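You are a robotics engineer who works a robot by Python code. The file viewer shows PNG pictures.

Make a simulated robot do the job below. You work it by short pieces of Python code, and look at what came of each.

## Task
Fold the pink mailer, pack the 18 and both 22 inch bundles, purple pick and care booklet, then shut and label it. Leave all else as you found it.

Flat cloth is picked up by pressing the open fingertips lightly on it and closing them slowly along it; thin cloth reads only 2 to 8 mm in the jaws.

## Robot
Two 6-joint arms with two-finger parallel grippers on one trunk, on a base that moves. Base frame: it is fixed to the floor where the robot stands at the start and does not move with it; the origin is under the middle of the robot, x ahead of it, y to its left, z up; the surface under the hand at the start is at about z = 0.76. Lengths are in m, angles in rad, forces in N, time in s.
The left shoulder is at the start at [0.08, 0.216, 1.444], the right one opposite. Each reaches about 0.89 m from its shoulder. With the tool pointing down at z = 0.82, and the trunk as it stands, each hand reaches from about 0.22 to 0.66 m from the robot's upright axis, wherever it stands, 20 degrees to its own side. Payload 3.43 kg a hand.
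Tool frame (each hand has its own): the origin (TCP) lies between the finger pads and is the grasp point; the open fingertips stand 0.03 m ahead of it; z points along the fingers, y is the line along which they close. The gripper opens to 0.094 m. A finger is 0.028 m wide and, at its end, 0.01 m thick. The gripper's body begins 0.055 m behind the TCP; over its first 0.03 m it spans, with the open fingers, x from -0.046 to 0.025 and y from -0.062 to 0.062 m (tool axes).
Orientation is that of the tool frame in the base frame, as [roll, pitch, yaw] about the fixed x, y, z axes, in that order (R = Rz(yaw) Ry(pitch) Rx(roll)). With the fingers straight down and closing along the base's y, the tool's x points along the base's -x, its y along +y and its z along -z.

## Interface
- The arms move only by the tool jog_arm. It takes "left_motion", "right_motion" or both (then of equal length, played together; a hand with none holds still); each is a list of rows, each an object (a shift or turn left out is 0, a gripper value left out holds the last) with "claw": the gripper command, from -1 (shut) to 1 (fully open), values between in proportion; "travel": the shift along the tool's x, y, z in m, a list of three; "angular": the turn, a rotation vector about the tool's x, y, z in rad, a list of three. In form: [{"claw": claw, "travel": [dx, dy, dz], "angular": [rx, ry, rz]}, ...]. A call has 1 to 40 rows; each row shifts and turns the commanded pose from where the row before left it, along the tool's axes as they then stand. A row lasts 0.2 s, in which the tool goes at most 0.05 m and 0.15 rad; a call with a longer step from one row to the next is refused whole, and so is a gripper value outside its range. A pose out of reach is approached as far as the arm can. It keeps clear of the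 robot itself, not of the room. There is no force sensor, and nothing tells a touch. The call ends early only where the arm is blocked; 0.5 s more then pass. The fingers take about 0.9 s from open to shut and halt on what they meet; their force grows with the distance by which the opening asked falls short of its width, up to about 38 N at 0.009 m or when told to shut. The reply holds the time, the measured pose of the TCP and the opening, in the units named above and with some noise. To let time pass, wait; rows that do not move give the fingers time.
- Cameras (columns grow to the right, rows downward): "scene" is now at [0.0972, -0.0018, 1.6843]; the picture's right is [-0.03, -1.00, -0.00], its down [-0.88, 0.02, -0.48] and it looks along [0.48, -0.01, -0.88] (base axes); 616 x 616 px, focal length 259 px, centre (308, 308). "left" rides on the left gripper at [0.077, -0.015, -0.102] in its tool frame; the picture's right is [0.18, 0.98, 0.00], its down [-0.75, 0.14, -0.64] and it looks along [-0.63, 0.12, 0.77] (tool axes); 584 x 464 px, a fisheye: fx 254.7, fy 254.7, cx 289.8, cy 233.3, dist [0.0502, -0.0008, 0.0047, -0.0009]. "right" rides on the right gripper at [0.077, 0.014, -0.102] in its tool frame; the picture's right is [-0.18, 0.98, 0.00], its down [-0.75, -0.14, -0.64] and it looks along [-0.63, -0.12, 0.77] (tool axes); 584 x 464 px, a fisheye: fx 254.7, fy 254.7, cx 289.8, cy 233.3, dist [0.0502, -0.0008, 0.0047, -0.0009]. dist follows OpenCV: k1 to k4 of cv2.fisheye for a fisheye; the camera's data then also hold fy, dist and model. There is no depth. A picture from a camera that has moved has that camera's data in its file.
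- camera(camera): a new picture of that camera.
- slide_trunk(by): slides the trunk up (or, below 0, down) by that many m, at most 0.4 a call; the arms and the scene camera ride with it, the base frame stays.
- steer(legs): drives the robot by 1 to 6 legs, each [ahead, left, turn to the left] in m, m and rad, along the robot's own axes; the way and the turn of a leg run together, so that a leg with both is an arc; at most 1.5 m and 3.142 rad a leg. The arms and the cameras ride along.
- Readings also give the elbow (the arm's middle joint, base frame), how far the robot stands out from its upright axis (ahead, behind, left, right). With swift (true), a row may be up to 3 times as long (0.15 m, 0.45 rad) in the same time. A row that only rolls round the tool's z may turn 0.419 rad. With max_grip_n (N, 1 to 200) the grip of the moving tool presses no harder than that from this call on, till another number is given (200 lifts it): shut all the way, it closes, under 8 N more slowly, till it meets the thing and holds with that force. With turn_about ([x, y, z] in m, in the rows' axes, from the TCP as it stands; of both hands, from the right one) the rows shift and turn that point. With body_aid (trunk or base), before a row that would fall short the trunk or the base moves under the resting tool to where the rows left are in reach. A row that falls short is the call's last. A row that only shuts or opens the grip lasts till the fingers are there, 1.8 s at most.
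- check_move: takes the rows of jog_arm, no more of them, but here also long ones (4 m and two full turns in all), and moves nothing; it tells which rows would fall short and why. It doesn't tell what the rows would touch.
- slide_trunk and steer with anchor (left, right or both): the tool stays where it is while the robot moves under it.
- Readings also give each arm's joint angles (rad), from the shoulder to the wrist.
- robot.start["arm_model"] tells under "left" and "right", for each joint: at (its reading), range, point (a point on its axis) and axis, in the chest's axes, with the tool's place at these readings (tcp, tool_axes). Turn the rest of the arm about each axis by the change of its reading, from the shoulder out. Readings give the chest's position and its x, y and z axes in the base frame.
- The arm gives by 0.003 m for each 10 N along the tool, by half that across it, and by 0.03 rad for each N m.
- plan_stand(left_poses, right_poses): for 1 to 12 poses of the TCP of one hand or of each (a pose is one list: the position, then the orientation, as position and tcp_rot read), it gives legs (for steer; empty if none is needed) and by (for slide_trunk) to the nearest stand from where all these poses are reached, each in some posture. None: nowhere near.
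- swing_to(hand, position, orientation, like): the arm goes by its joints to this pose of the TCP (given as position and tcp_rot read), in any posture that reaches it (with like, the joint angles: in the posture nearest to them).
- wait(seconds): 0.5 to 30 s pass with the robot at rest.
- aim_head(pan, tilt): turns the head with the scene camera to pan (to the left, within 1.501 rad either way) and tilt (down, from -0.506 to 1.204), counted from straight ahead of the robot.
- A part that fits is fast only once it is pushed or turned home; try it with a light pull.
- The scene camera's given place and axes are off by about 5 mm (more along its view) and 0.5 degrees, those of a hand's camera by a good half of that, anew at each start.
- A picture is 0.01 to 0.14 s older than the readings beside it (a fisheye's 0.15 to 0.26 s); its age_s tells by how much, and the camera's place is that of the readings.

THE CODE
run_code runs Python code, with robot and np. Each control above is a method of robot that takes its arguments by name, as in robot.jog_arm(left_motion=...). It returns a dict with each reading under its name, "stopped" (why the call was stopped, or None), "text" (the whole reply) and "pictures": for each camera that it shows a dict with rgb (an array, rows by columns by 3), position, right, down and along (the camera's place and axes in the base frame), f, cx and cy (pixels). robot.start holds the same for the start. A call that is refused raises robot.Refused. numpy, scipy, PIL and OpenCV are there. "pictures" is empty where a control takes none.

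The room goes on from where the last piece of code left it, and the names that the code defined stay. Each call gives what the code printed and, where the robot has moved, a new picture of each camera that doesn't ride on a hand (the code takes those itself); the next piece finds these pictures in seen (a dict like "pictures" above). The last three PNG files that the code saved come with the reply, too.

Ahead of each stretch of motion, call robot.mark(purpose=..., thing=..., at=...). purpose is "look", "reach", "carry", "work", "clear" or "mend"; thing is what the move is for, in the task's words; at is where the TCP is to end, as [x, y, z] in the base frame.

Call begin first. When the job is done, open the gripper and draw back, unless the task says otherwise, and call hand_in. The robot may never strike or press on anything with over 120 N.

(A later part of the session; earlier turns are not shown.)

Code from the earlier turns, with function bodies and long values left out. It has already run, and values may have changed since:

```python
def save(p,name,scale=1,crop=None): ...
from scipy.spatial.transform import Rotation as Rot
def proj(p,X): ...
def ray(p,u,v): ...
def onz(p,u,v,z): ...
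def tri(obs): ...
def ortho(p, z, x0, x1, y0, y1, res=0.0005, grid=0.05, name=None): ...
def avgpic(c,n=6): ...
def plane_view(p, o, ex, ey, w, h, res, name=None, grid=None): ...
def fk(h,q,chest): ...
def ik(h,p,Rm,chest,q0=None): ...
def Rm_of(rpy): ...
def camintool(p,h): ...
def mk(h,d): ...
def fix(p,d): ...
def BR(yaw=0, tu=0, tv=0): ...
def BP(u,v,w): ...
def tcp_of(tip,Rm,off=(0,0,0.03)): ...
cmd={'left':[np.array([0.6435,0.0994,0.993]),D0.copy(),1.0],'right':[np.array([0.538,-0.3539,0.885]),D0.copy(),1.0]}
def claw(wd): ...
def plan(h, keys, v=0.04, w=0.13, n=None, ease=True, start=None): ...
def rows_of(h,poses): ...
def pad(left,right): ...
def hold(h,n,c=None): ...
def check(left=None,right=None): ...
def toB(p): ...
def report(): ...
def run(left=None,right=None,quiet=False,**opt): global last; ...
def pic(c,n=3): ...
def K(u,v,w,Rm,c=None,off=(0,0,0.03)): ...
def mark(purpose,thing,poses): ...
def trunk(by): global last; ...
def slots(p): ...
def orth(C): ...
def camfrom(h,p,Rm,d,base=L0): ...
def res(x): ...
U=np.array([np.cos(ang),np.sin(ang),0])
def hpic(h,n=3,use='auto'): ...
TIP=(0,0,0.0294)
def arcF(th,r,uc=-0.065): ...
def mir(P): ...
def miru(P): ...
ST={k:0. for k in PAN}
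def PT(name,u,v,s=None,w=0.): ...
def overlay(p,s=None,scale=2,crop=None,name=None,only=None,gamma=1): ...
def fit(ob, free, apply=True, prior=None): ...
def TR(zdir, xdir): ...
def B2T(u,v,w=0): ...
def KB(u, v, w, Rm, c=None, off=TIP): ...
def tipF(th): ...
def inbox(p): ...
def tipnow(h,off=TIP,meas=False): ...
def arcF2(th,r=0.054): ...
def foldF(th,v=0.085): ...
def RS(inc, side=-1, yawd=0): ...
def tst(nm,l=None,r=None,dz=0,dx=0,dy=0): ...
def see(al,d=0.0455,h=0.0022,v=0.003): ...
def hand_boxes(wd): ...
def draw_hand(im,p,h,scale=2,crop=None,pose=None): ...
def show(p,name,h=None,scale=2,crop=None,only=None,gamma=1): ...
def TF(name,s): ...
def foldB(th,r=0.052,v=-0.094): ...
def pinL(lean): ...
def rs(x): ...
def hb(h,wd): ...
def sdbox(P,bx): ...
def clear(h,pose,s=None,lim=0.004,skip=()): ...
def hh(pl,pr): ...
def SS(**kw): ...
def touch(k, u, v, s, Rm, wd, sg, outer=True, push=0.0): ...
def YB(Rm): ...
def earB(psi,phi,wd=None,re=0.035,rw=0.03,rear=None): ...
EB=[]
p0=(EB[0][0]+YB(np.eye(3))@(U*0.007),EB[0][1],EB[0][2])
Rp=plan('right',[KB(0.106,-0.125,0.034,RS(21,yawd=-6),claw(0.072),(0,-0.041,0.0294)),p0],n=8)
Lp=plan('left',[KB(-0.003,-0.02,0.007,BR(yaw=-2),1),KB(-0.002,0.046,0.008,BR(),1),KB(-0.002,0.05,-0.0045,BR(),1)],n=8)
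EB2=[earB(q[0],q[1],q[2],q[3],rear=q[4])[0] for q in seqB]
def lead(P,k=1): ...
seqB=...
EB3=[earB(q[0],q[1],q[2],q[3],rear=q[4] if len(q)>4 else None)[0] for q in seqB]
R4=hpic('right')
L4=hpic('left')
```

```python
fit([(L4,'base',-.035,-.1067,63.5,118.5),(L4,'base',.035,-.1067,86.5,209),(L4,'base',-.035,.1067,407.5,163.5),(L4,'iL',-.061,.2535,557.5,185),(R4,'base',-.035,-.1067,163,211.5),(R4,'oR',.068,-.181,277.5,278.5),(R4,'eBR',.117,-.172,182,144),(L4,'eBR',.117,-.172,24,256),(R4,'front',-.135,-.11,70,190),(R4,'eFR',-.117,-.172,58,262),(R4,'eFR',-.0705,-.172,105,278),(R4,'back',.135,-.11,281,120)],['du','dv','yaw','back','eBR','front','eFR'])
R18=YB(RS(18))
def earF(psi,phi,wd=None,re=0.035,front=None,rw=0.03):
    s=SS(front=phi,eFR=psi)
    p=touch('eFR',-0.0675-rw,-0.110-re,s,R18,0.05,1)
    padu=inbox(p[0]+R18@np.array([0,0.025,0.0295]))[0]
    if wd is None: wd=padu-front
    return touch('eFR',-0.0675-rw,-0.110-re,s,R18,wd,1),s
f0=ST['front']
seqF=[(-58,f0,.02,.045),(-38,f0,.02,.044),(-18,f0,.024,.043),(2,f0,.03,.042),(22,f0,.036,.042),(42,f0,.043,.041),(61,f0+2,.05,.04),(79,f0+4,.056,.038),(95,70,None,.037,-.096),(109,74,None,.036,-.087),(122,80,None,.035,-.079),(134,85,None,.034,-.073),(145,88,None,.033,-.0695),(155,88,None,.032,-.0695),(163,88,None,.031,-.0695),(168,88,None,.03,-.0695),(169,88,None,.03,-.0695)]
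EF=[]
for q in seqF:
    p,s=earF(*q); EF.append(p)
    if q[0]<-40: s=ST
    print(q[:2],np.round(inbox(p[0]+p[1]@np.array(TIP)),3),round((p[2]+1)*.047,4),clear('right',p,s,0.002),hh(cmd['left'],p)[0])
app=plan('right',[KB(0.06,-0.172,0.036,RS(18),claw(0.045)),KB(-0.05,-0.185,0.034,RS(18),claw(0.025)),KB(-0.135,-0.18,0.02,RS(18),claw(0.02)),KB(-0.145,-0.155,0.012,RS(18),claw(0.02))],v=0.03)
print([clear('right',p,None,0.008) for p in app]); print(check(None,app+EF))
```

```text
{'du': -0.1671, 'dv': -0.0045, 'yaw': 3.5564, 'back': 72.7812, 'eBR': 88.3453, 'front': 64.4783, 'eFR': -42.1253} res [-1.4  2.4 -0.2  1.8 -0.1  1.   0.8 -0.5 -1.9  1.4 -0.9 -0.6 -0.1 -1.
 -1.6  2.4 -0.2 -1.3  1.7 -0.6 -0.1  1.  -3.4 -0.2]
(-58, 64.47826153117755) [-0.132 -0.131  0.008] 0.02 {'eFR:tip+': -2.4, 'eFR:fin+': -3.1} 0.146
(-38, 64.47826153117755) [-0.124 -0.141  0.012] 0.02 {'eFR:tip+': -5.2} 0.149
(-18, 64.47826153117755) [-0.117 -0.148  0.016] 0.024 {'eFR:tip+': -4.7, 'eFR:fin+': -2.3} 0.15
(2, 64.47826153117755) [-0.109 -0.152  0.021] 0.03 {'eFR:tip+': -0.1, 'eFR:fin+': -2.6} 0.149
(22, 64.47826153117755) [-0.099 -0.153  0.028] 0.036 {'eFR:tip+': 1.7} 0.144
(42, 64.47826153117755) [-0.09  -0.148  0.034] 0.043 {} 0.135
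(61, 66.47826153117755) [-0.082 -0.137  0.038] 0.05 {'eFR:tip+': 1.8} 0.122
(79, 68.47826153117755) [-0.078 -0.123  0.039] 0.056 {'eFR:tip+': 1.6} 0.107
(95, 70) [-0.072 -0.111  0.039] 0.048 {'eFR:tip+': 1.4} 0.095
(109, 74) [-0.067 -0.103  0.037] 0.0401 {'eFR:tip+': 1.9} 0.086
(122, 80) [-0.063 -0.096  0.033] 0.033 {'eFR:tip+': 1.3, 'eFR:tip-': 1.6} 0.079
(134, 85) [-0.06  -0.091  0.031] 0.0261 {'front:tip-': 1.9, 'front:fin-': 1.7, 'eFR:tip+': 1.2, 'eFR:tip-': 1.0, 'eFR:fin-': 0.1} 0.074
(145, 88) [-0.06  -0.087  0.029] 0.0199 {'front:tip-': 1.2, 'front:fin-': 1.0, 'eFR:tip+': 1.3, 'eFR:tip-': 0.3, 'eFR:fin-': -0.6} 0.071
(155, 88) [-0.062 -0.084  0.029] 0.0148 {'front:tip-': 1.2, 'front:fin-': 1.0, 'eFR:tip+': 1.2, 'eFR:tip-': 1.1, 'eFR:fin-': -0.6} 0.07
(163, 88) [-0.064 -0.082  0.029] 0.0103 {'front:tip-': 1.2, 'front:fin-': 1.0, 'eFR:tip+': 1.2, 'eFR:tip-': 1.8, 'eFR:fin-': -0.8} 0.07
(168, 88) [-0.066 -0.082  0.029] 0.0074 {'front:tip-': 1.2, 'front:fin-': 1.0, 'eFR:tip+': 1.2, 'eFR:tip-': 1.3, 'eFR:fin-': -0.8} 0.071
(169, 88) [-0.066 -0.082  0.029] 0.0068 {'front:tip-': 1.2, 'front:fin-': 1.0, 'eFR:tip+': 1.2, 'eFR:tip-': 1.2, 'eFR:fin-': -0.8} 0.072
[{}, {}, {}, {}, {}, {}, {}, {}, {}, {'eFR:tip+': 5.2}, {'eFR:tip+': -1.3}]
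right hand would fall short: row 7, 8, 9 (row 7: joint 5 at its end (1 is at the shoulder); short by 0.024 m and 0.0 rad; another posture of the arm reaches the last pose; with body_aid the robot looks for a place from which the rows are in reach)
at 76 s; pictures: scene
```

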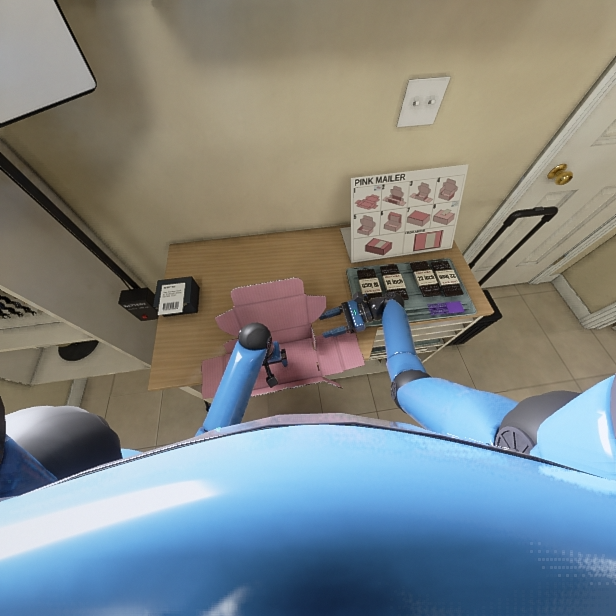

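```python
R50=YB(RS(50))
def earF(psi,phi,wd=None,re=0.035,front=None,rw=0.026):
    s=SS(front=phi,eFR=psi)
    p=touch('eFR',-0.0675-rw,-0.110-re,s,R50,0.05,1)
    padu=inbox(p[0]+R50@np.array([0,0.025,0.0295]))[0]
    if wd is None: wd=padu-front
    return touch('eFR',-0.0675-rw,-0.110-re,s,R50,wd,1),s
seqF=[(-48,f0,.02,.04),(-28,f0,.022,.04),(-8,f0,.027,.04),(12,f0,.033,.04),(31,f0+1,.04,.04),(49,f0+2,.048,.04),(66,f0+4,.055,.04),(82,f0+6,.06,.04),(96,72,None,.04,-.099),(109,76,None,.04,-.089),(122,81,None,.04,-.080),(134,85,None,.04,-.074),(145,88,None,.04,-.0700),(155,88,None,.04,-.0700),(163,88,None,.04,-.0700),(168,88,None,.04,-.0700),(169,88,None,.04,-.0700)]
EF=[]
for q in seqF:
    p,s=earF(*q); EF.append(p)
    print(q[:2],np.round(inbox(p[0]+p[1]@np.array(TIP)),3),round((p[2]+1)*.047,4),clear('right',p,s,0.002),hh(cmd['left'],p)[0])
app=plan('right',[KB(0.06,-0.172,0.036,RS(24),claw(0.045)),KB(-0.05,-0.185,0.034,RS(42),claw(0.025)),KB(-0.14,-0.178,0.02,RS(50),claw(0.02)),KB(-0.158,-0.148,0.01,RS(50),claw(0.02))],v=0.03)
print([clear('right',p,None,0.008) for p in app]); print(check(None,app+EF))
```

```text
(-48, 64.47826153117755) [-0.126 -0.13   0.006] 0.02 {'eFR:tip+': -5.2, 'eFR:fin+': -1.3} 0.137
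(-28, 64.47826153117755) [-0.117 -0.143  0.011] 0.022 {'eFR:tip+': -4.6, 'eFR:fin+': 0.6} 0.14
(-8, 64.47826153117755) [-0.109 -0.149  0.016] 0.027 {'eFR:tip+': -5.0, 'eFR:fin+': -3.6} 0.14
(12, 64.47826153117755) [-0.102 -0.151  0.021] 0.033 {'eFR:tip+': -1.3, 'eFR:fin+': -6.9} 0.139
(31, 65.47826153117755) [-0.095 -0.151  0.026] 0.04 {'eFR:tip+': 1.2, 'eFR:fin+': -0.8} 0.134
(49, 66.47826153117755) [-0.088 -0.147  0.031] 0.048 {'eFR:tip+': 1.9} 0.127
(66, 68.47826153117755) [-0.081 -0.138  0.034] 0.055 {'eFR:tip+': 1.8} 0.116
(82, 70.47826153117755) [-0.076 -0.127  0.035] 0.06 {'eFR:tip+': 1.4} 0.104
(96, 72) [-0.07  -0.117  0.036] 0.0571 {'eFR:tip+': 1.6} 0.093
(109, 76) [-0.064 -0.108  0.034] 0.0502 {} 0.083
(122, 81) [-0.059 -0.098  0.03 ] 0.0425 {'eFR:tip+': 1.8, 'eFR:fin-': 1.7} 0.074
(134, 85) [-0.056 -0.09   0.027] 0.0351 {'front:fin-': 1.5, 'eFR:fin-': 0.1} 0.066
(145, 88) [-0.056 -0.083  0.025] 0.0276 {'front:tip-': 1.6, 'front:fin-': 1.0, 'eFR:tip+': 1.4, 'eFR:tip-': 1.8, 'eFR:fin-': -0.5} 0.06
(155, 88) [-0.059 -0.078  0.025] 0.0214 {'front:tip-': 1.6, 'front:fin-': 1.0, 'eFR:tip+': 1.5, 'eFR:fin-': -0.6} 0.056
(163, 88) [-0.062 -0.074  0.025] 0.0155 {'front:tip-': 1.6, 'front:fin-': 1.0, 'eFR:tip+': 1.6, 'eFR:fin-': -0.7} 0.056
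(168, 88) [-0.064 -0.072  0.025] 0.0116 {'front:tip-': 1.7, 'front:fin-': 1.0, 'eFR:tip+': 1.6, 'eFR:fin-': -0.7} 0.056
(169, 88) [-0.065 -0.072  0.025] 0.0107 {'front:tip-': 1.7, 'front:fin-': 1.0, 'eFR:tip+': 1.5, 'eFR:fin-': -0.7} 0.056
[{}, {}, {}, {}, {}, {}, {}, {}, {}, {}, {}]
every row is in reach
at 76 s; pictures: scene
```

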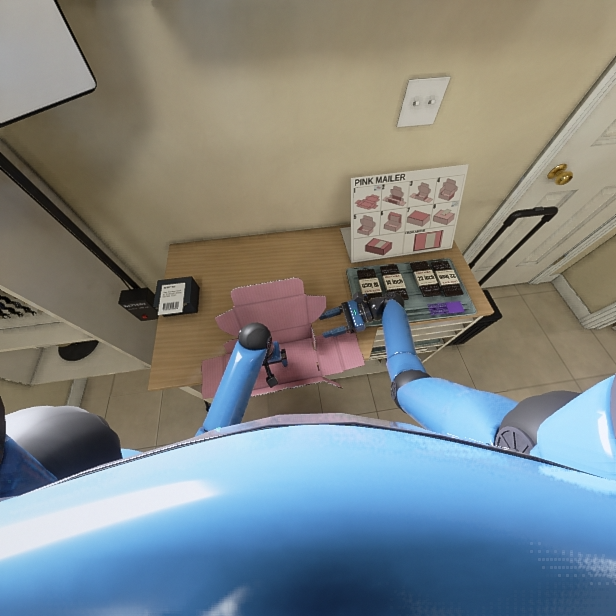

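```python
first=(EF[0][0]-YB(np.eye(3))@U*0.016,EF[0][1],EF[0][2])
app=plan('right',[KB(0.06,-0.172,0.036,RS(24),claw(0.045)),KB(-0.05,-0.185,0.034,RS(42),claw(0.025)),KB(-0.138,-0.176,0.02,RS(50),claw(0.02)),KB(-0.152,-0.148,0.01,RS(50),claw(0.02))],v=0.03)
mark('reach','pink mailer front right ear',app)
run(right=app,quiet=True)
mid=[KB(-0.141,-0.143,0.009,RS(50),claw(0.02)),KB(-0.129,-0.143,0.01,RS(50),claw(0.02))]
mark('work','pink mailer front right ear',EF)
run(right=lead(mid+EF[1:8]))
R4=hpic('right'); L4=hpic('left'); ST.update(eFR=82,front=70); show(R4,'r.png'); show(L4,'l.png')
```

```text
left tip(box) [-0.1687  0.0428  0.0017] meas-cmd [ 0.0041 -0.0001  0.0068] rot err [-0.1 -0.4  0.9] w 0.092 q [-0.34 -0.22  0.    1.99 -0.   -1.76  0.53]
right tip(box) [-0.2371 -0.134   0.0343] meas-cmd [-0.0023  0.0017 -0.0008] rot err [0.1 0.2 0.2] w 0.0591 q [-0.03 -0.32  0.    1.99  0.7  -1.75  1.52]
chest [-0.0021, -0.0008, 1.3347] t 81.5
at 82 s; pictures: scene, r.png, l.png
```

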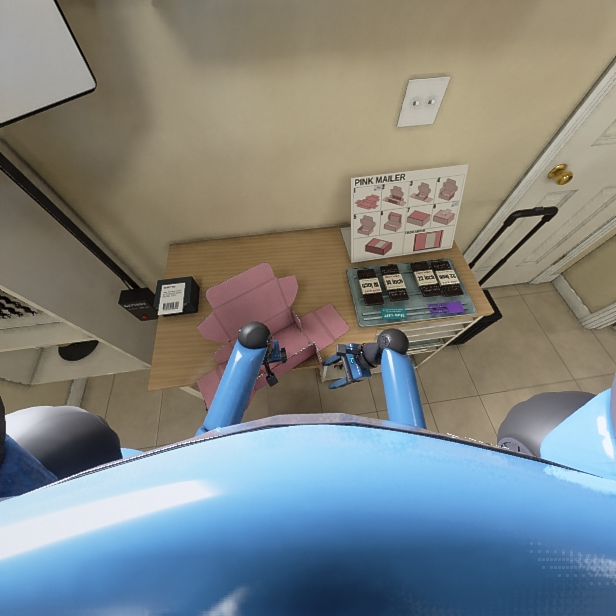

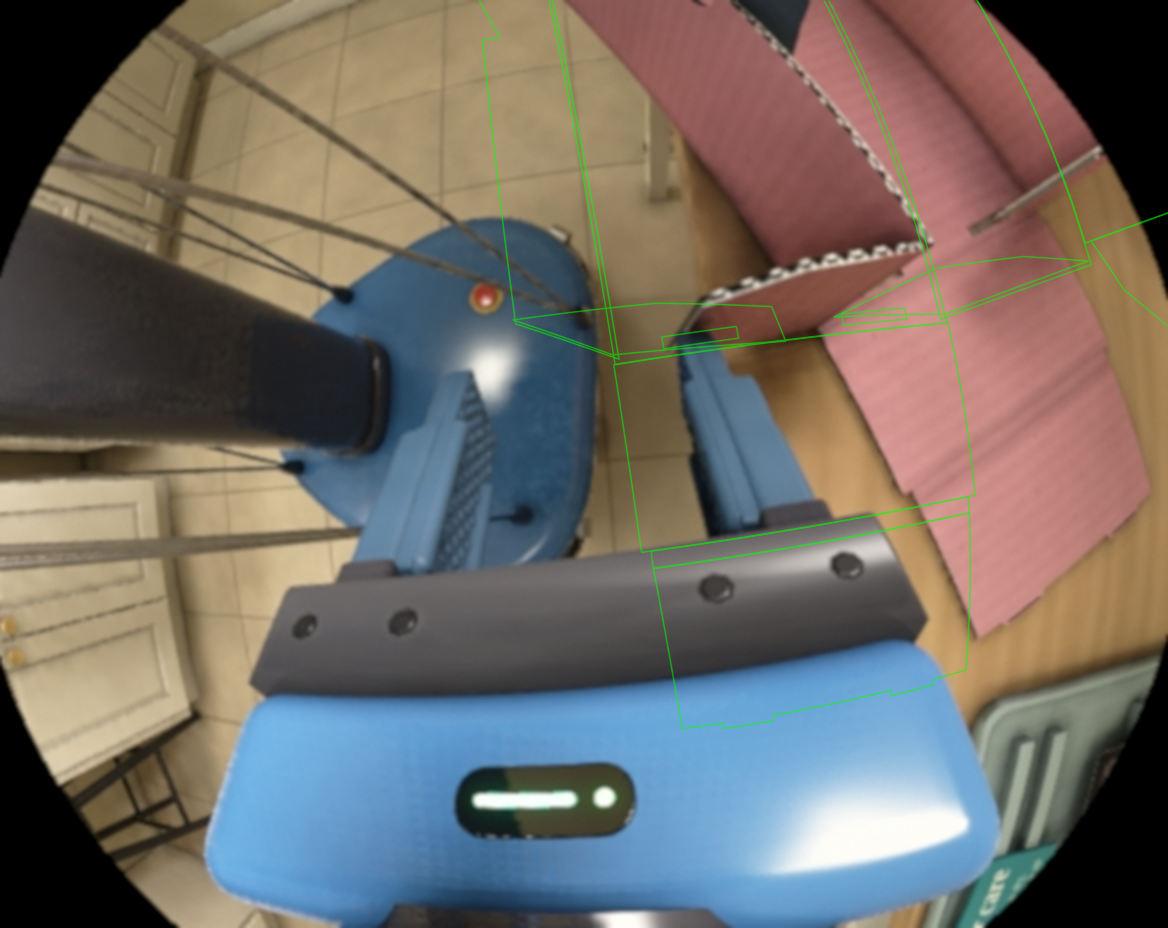

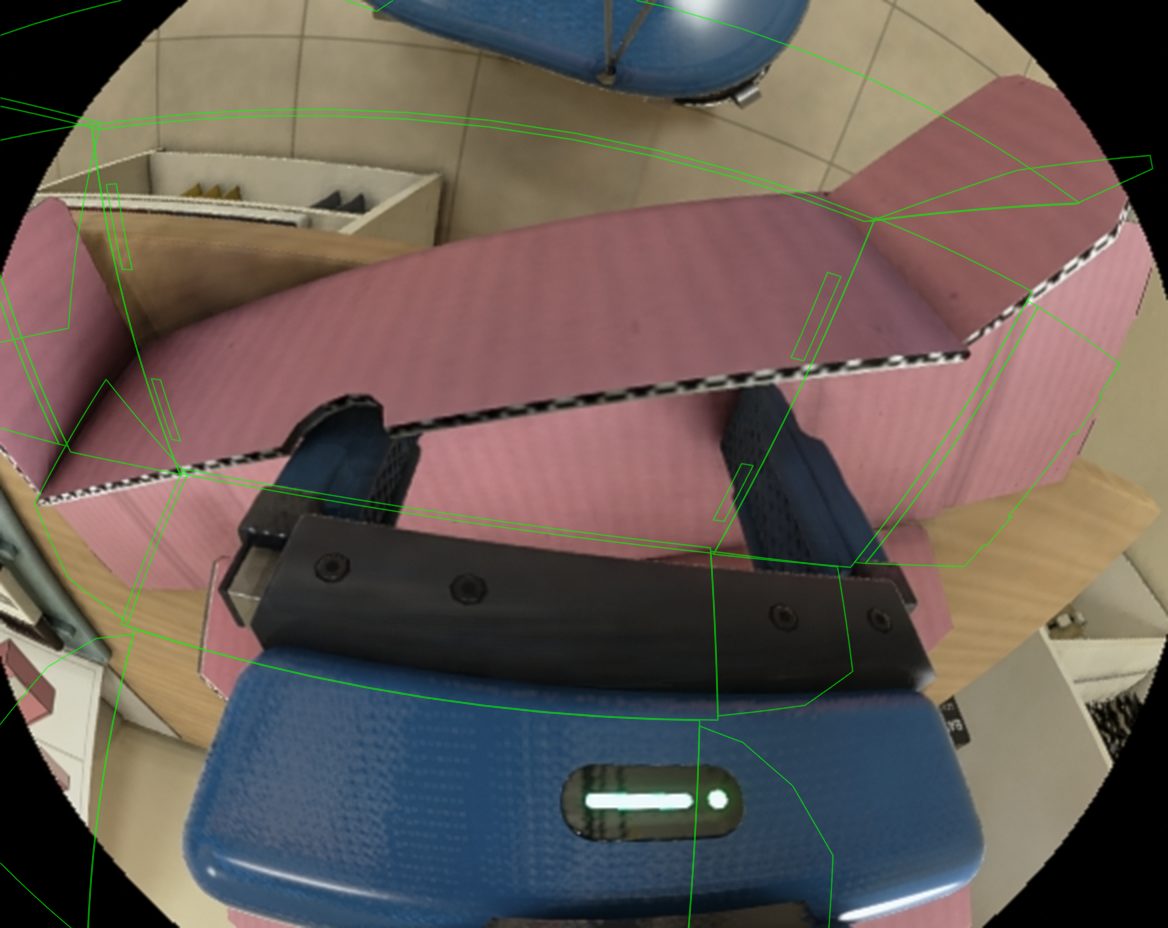

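```python
S3=pic('scene',6)
ST.update(du=-0.135,dv=-0.0,yaw=25,front=90,eFR=-60,eFL=-35)
fit([(R4,'iR',-.061,-.2535,488,319),(R4,'iR',.061,-.2535,575,247),(R4,'oR',-.068,-.181,449,245),(R4,'front',-.135,-.11,465,121),(L4,'front',-.135,-.11,20,251),(L4,'front',-.135,-.011,142,226),(L4,'front',-.135,.011,194,218),(L4,'front',-.135,.11,484,180),(L4,'iL',.061,.2535,532,240),(L4,'iL',-.061,.2535,577,119),(R4,'eFR',-.117,-.172,339,171),(L4,'eFR',-.0705,-.172,30,98),(L4,'eFL',-.0705,.172,510,36)],['du','dv','yaw','front','eFR','eFL'])
show(S3,'s.png',None,5,(170,240,420,425)); show(R4,'r.png',None,5,(320,60,584,240),gamma=0.8); show(L4,'l.png')
print(inbox(tipnow('left',(0.014,0.05,0.03),True)),inbox(tipnow('left',(0.014,-0.05,0.03),True)))
```

```text
{'du': -0.1341, 'dv': 0.0153, 'yaw': 23.967, 'front': 97.9917, 'eFR': -100.4597, 'eFL': -38.0419} res [-0.5  1.2 -0.4 -0.5  1.5  2.9 -3.7  4.  -1.  -0.4  1.8 -1.   1.8 -2.2
  2.5 -1.2 -1.1  4.   4.2 -0.9  8.9 -3.7 -1.3 -2.9 -5.5  2.1]
[-0.01635918  0.09093588  0.00146885] [-0.05075531 -0.00296215  0.00172811]
at 82 s; pictures: s.png, r.png, l.png
```

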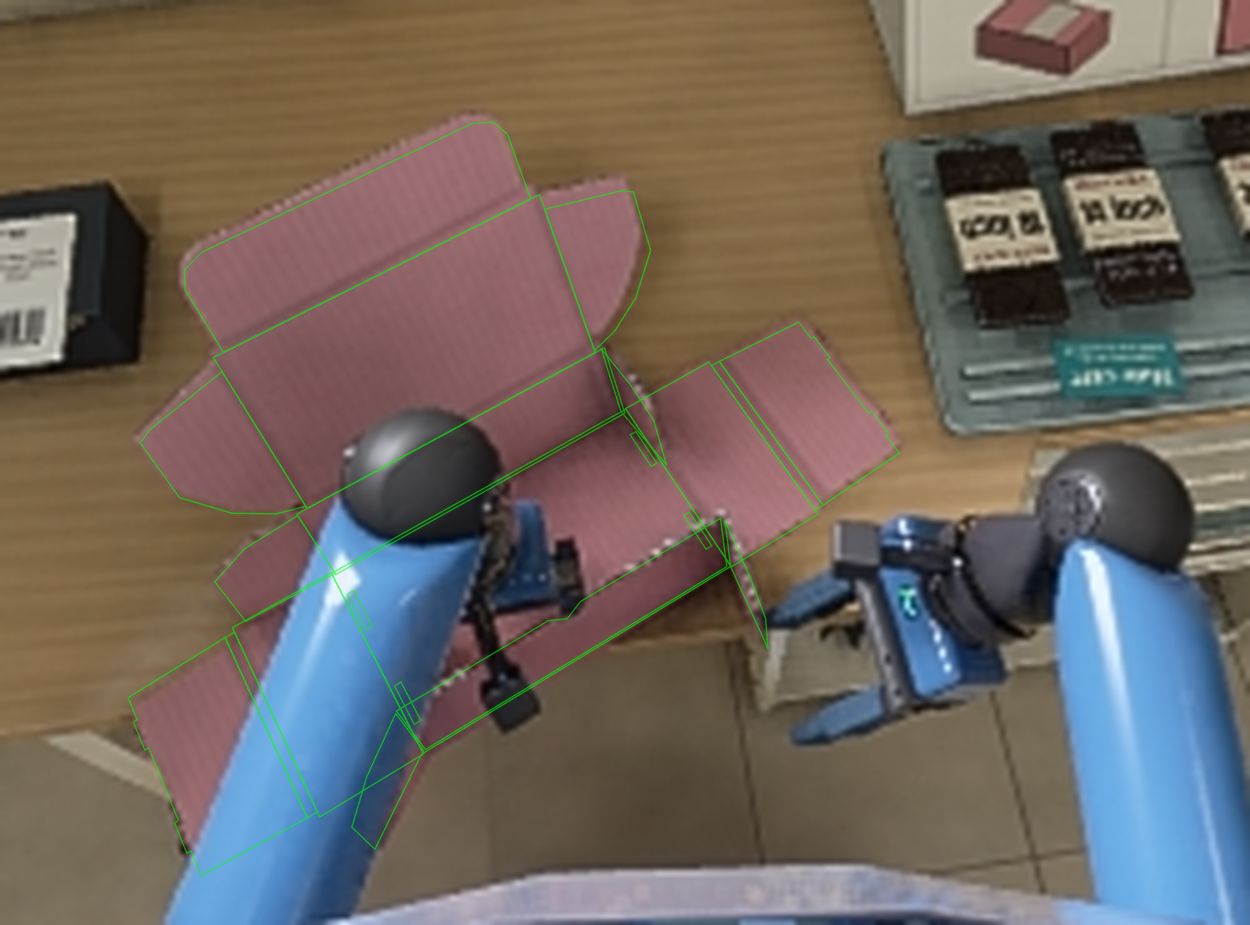

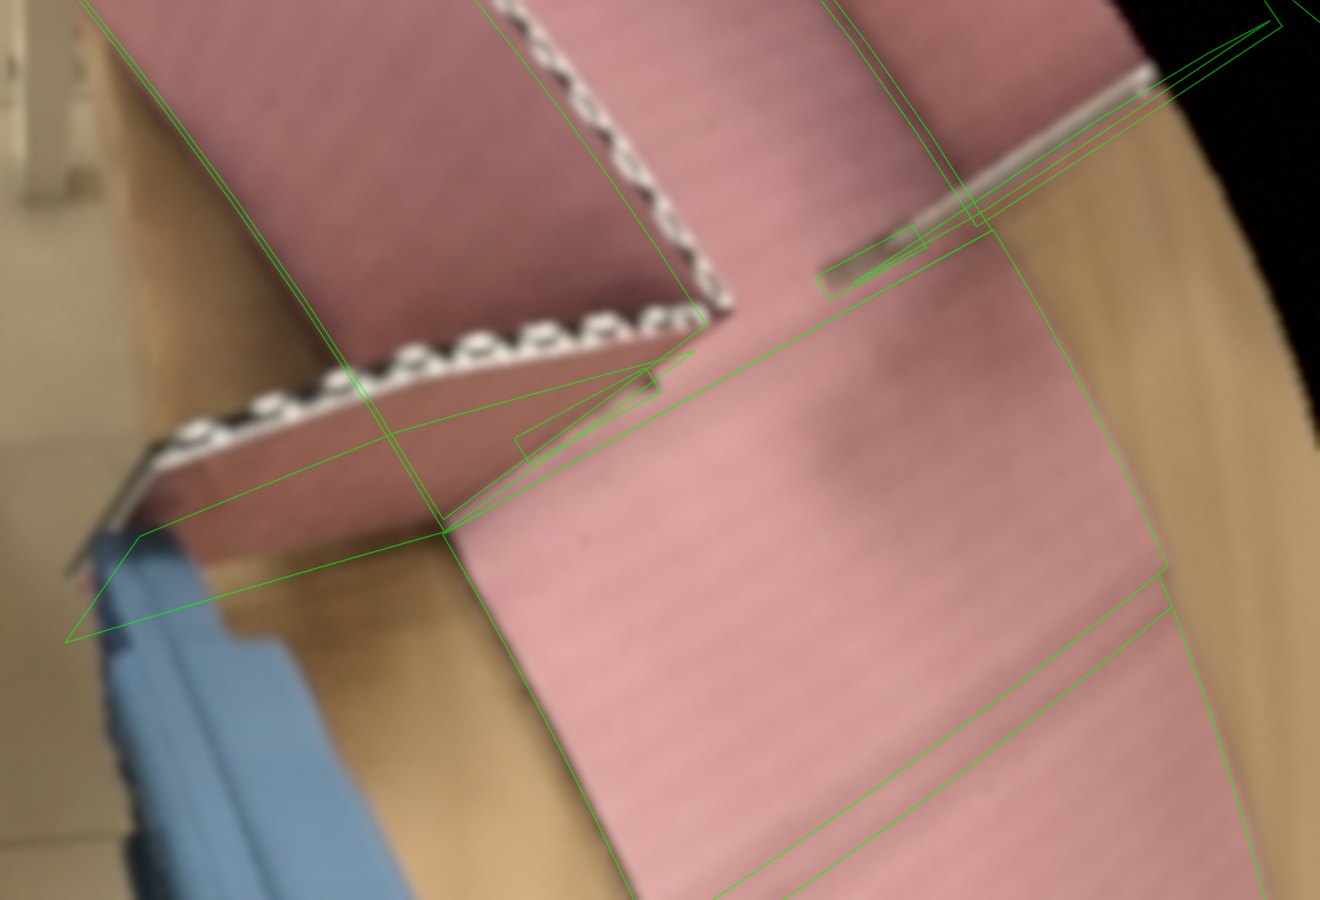

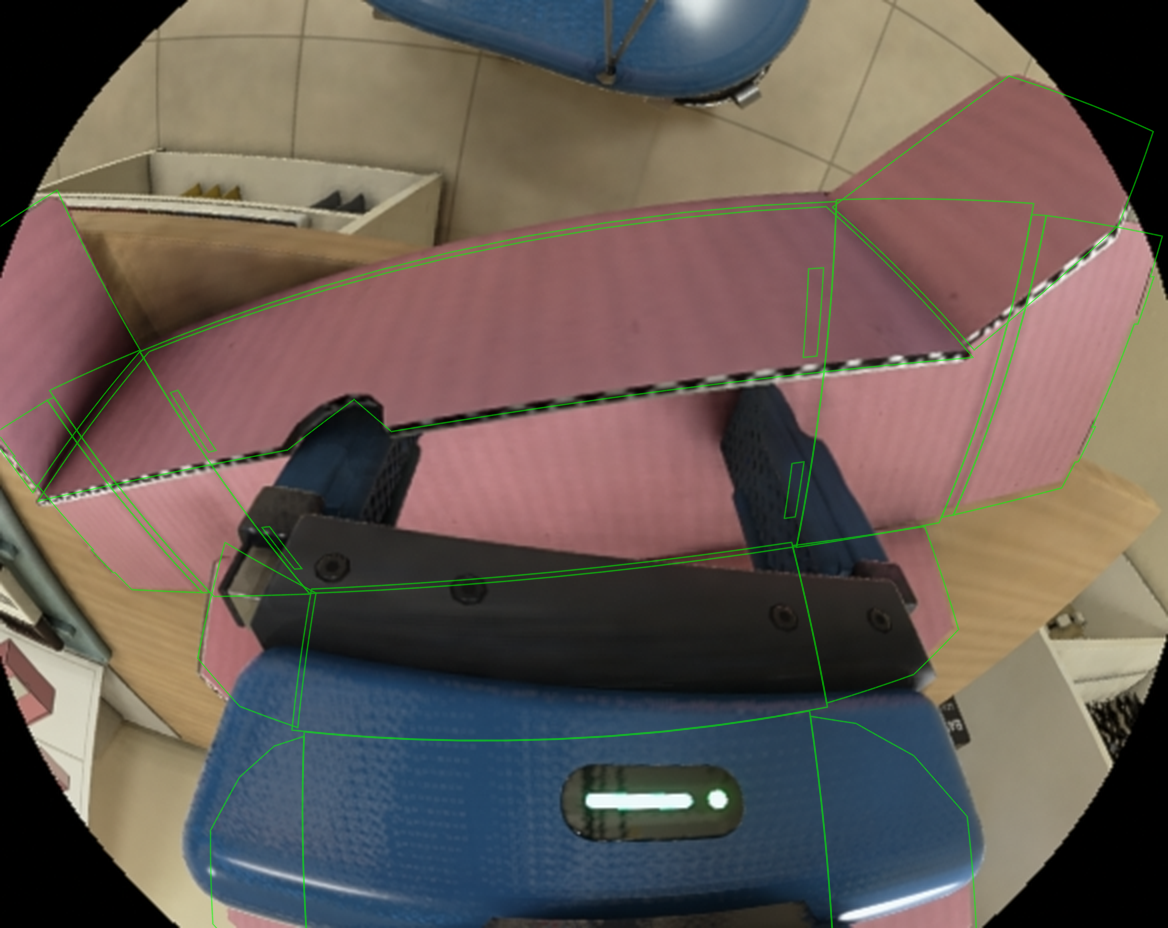

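```python
t0=toB(tipnow('right')); print(t0)
Rp=plan('right',[K(t0[0]-0.004,t0[1]-0.03,t0[2]+0.002,RS(50,yawd=-3.5),claw(0.045),TIP),K(t0[0]-0.012,t0[1]-0.062,t0[2]+0.02,RS(54,yawd=-3.5),claw(0.03),TIP),K(-0.262,-0.17,0.088,RS(62,yawd=-3.5),claw(0.012),TIP),K(-0.285,-0.125,0.092,RS(68,yawd=-3.5),claw(0.006),TIP)],n=15)
LF=(0,0.052,0.0294); piv=tipnow('left',LF)+[0,0,0.003]; R_0=cmd['left'][1]
def twist(a): Rm=Rot.from_euler('z',a,degrees=True).as_matrix()@R_0; return (tcp_of(piv,Rm,LF),Rm,1)
Lp=hold('left',6)+[twist(a) for a in (-1,-4,-8,-12,-16,-20,-24,-26.5,-27.5)]
print(check(Lp,Rp),[hh(a,b)[0] for a,b in zip(Lp,Rp)])
mark('mend','pink mailer',Lp)
run(Lp,Rp)
R4=hpic('right'); L4=hpic('left'); S3=pic('scene',6)
ST.update(du=-0.167,dv=-0.004,yaw=3.5,front=83,eFR=-55)
show(S3,'s.png',None,5,(170,240,420,425)); show(R4,'r.png'); show(L4,'l.png')
```

```text
[-0.23466666 -0.13616876  0.03547308]
every row is in reach [0.109, 0.121, 0.134, 0.147, 0.159, 0.169, 0.168, 0.162, 0.155, 0.143, 0.13, 0.117, 0.106, 0.097, 0.093]
left tip(box) [-0.1958  0.0465  0.0023] meas-cmd [ 0.0014 -0.001   0.0044] rot err [-0.1 -0.2  0.7] w 0.0921 q [-0.37 -0.3   0.    2.05  0.   -1.75  0.08]
right tip(box) [-0.2853 -0.1236  0.0901] meas-cmd [-0.0004  0.0012 -0.0013] rot err [-0.1 -0.2 -0.1] w 0.0059 q [-0.4  -0.43  0.    2.37  0.38 -1.84  1.91]
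chest [-0.0003, -0.001, 1.3342] t 85.9
at 86 s; pictures: scene, s.png, r.png, l.png
```

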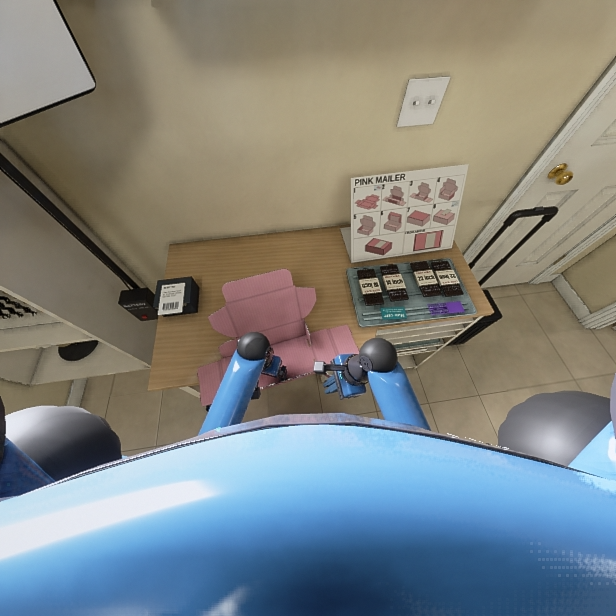

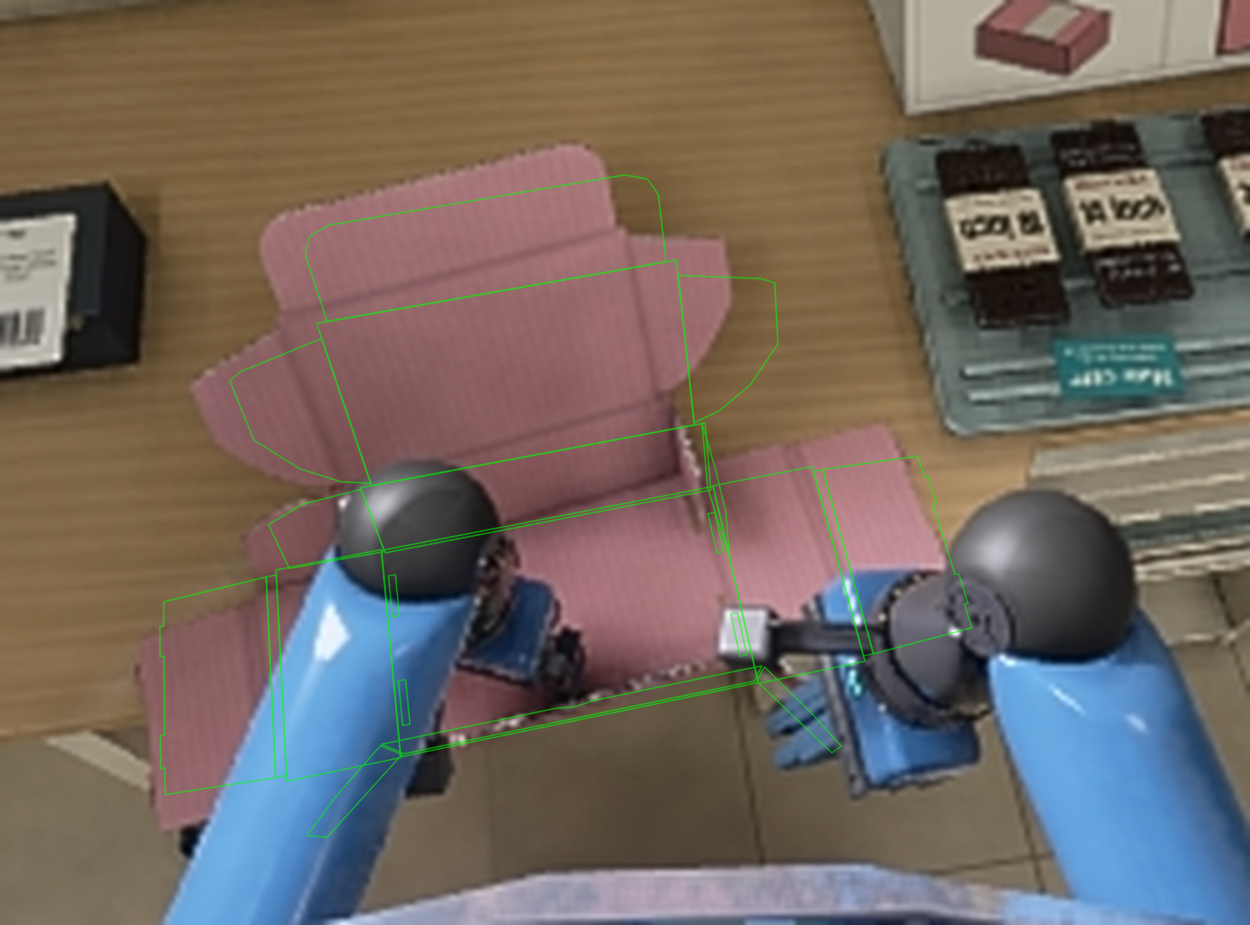

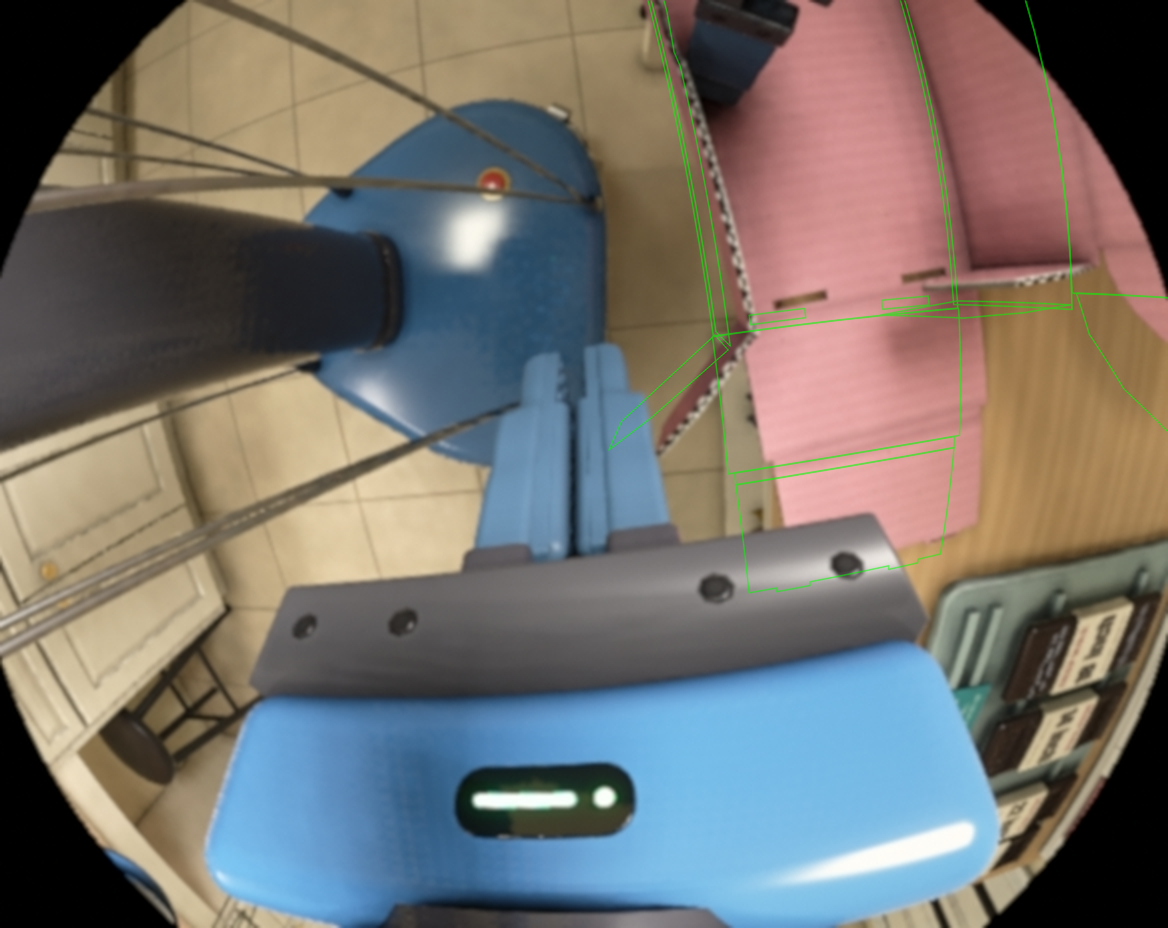

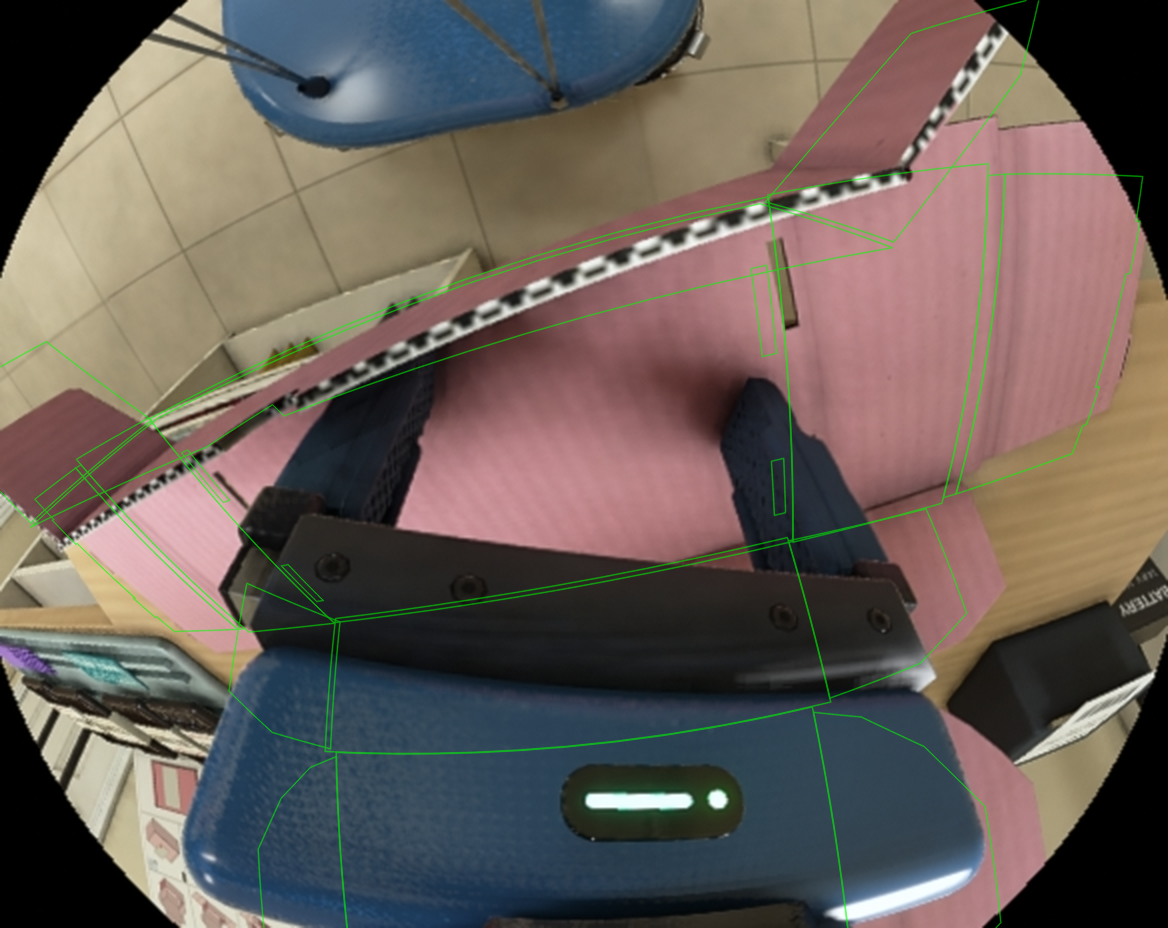

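```python
S3=pic('scene',4); R4=hpic('right'); L4=hpic('left')
save(S3,'s.png',2); save(R4,'r.png',2); save(L4,'l.png',2)
```

```text
at 86 s; pictures: s.png, r.png, l.png
```

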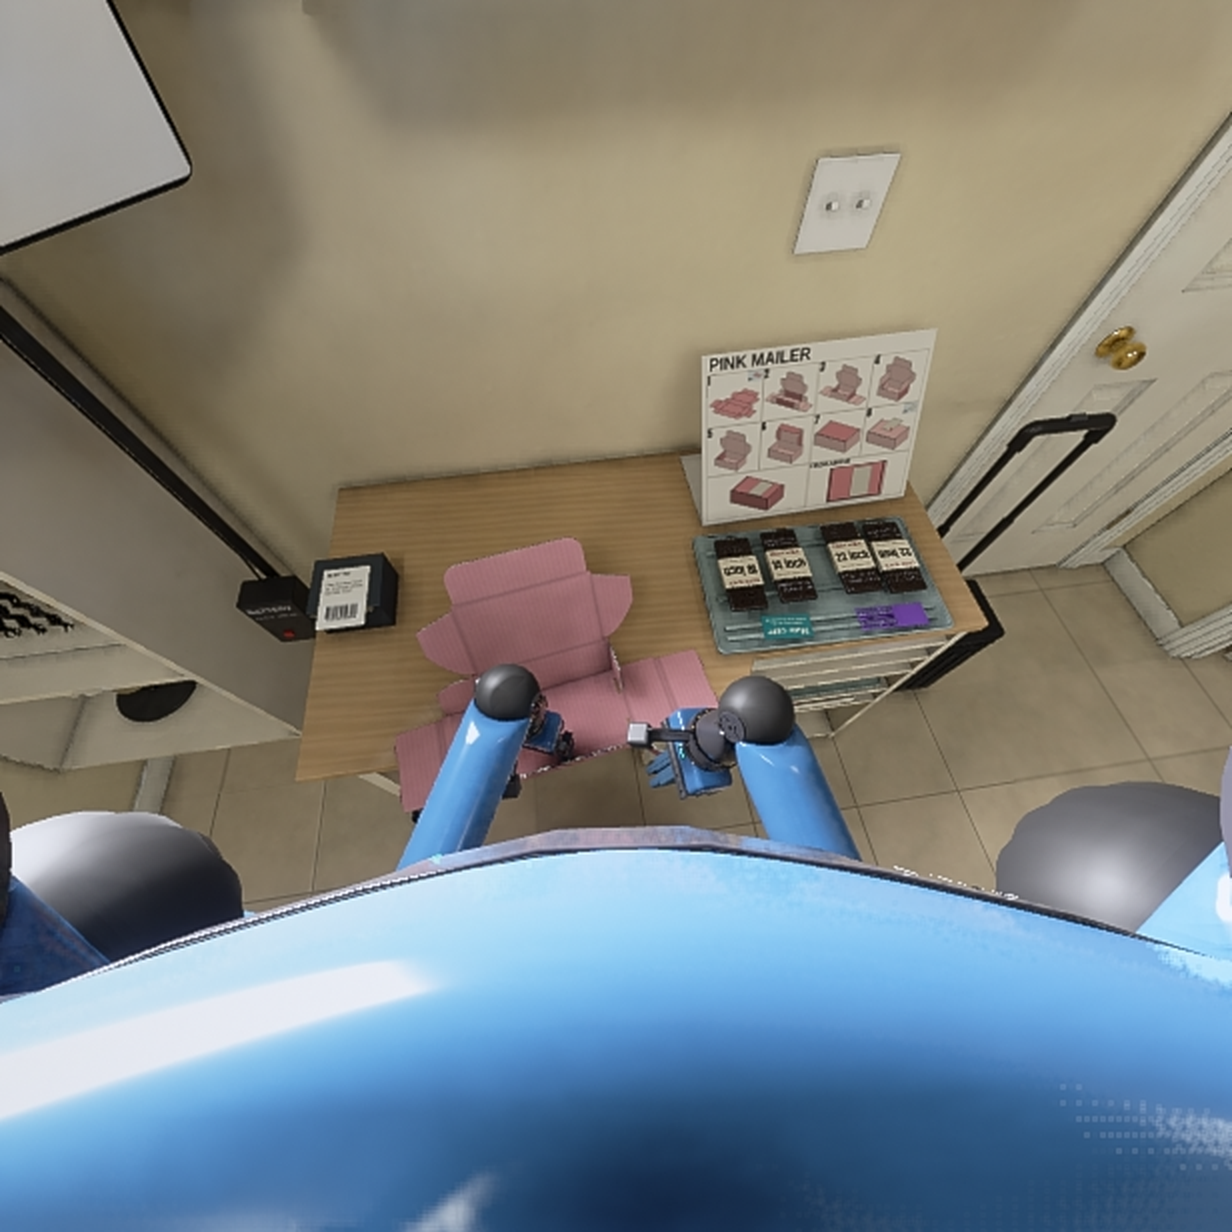

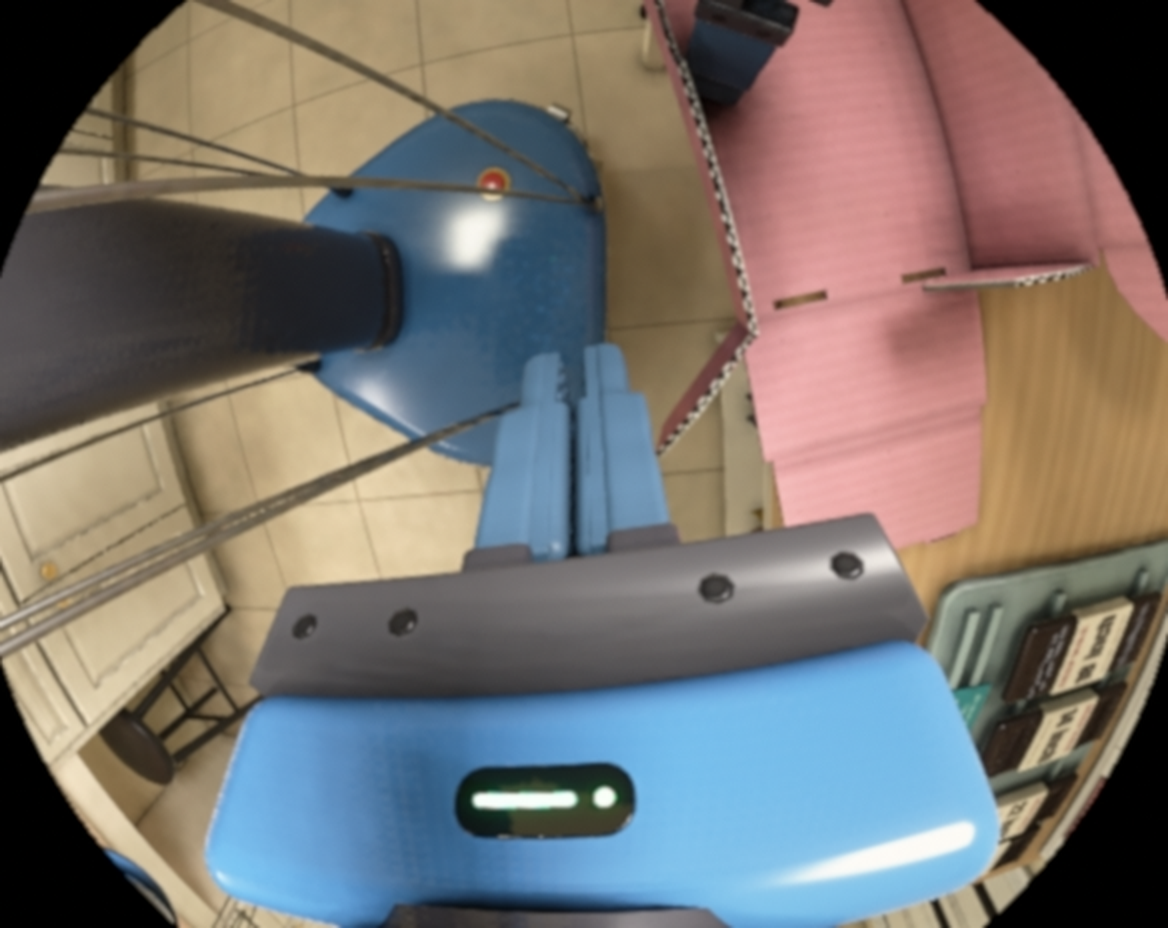

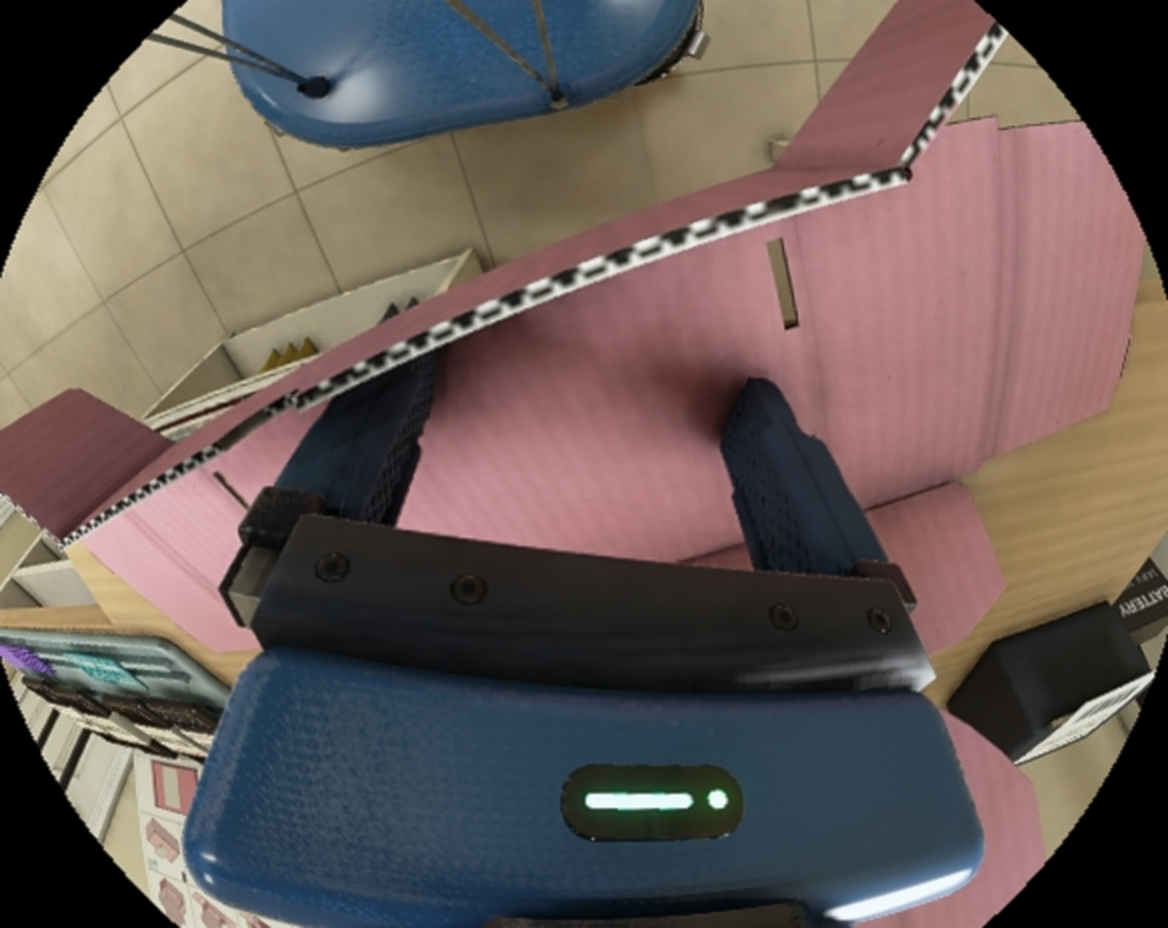

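```python
ST.update(du=-0.16,dv=0.013,yaw=8,front=80,eFR=-45)
ob=[(R4,'base',-0.035,-0.1067,400,149.5),(R4,'base',0.035,-0.1067,461.5,138),(R4,'front',-0.135,-0.11,377.5,166.5),(R4,'oR',-0.068,-0.181,384,231),
(L4,'base',-0.035,0.1067,392,142),(L4,'front',-0.135,0.11,454,89),(L4,'front',-0.135,-0.11,34,274),(L4,'oL',-0.068,0.181,498.5,58)]
fit(ob,['du','dv','yaw','front'])
show(R4,'r.png'); show(L4,'l.png'); show(S3,'s.png',scale=5,crop=(180,250,380,430))
```

```text
{'du': -0.1649, 'dv': 0.0065, 'yaw': 8.8375, 'front': 80.9195} res [ 0.6 -0.7  0.5 -1.6  1.9 -1.  -1.3 -1.5  0.2  0.7 -0.7  0.3 -4.3  0.6
 -0.1 -0.6]
at 86 s; pictures: r.png, l.png, s.png
```

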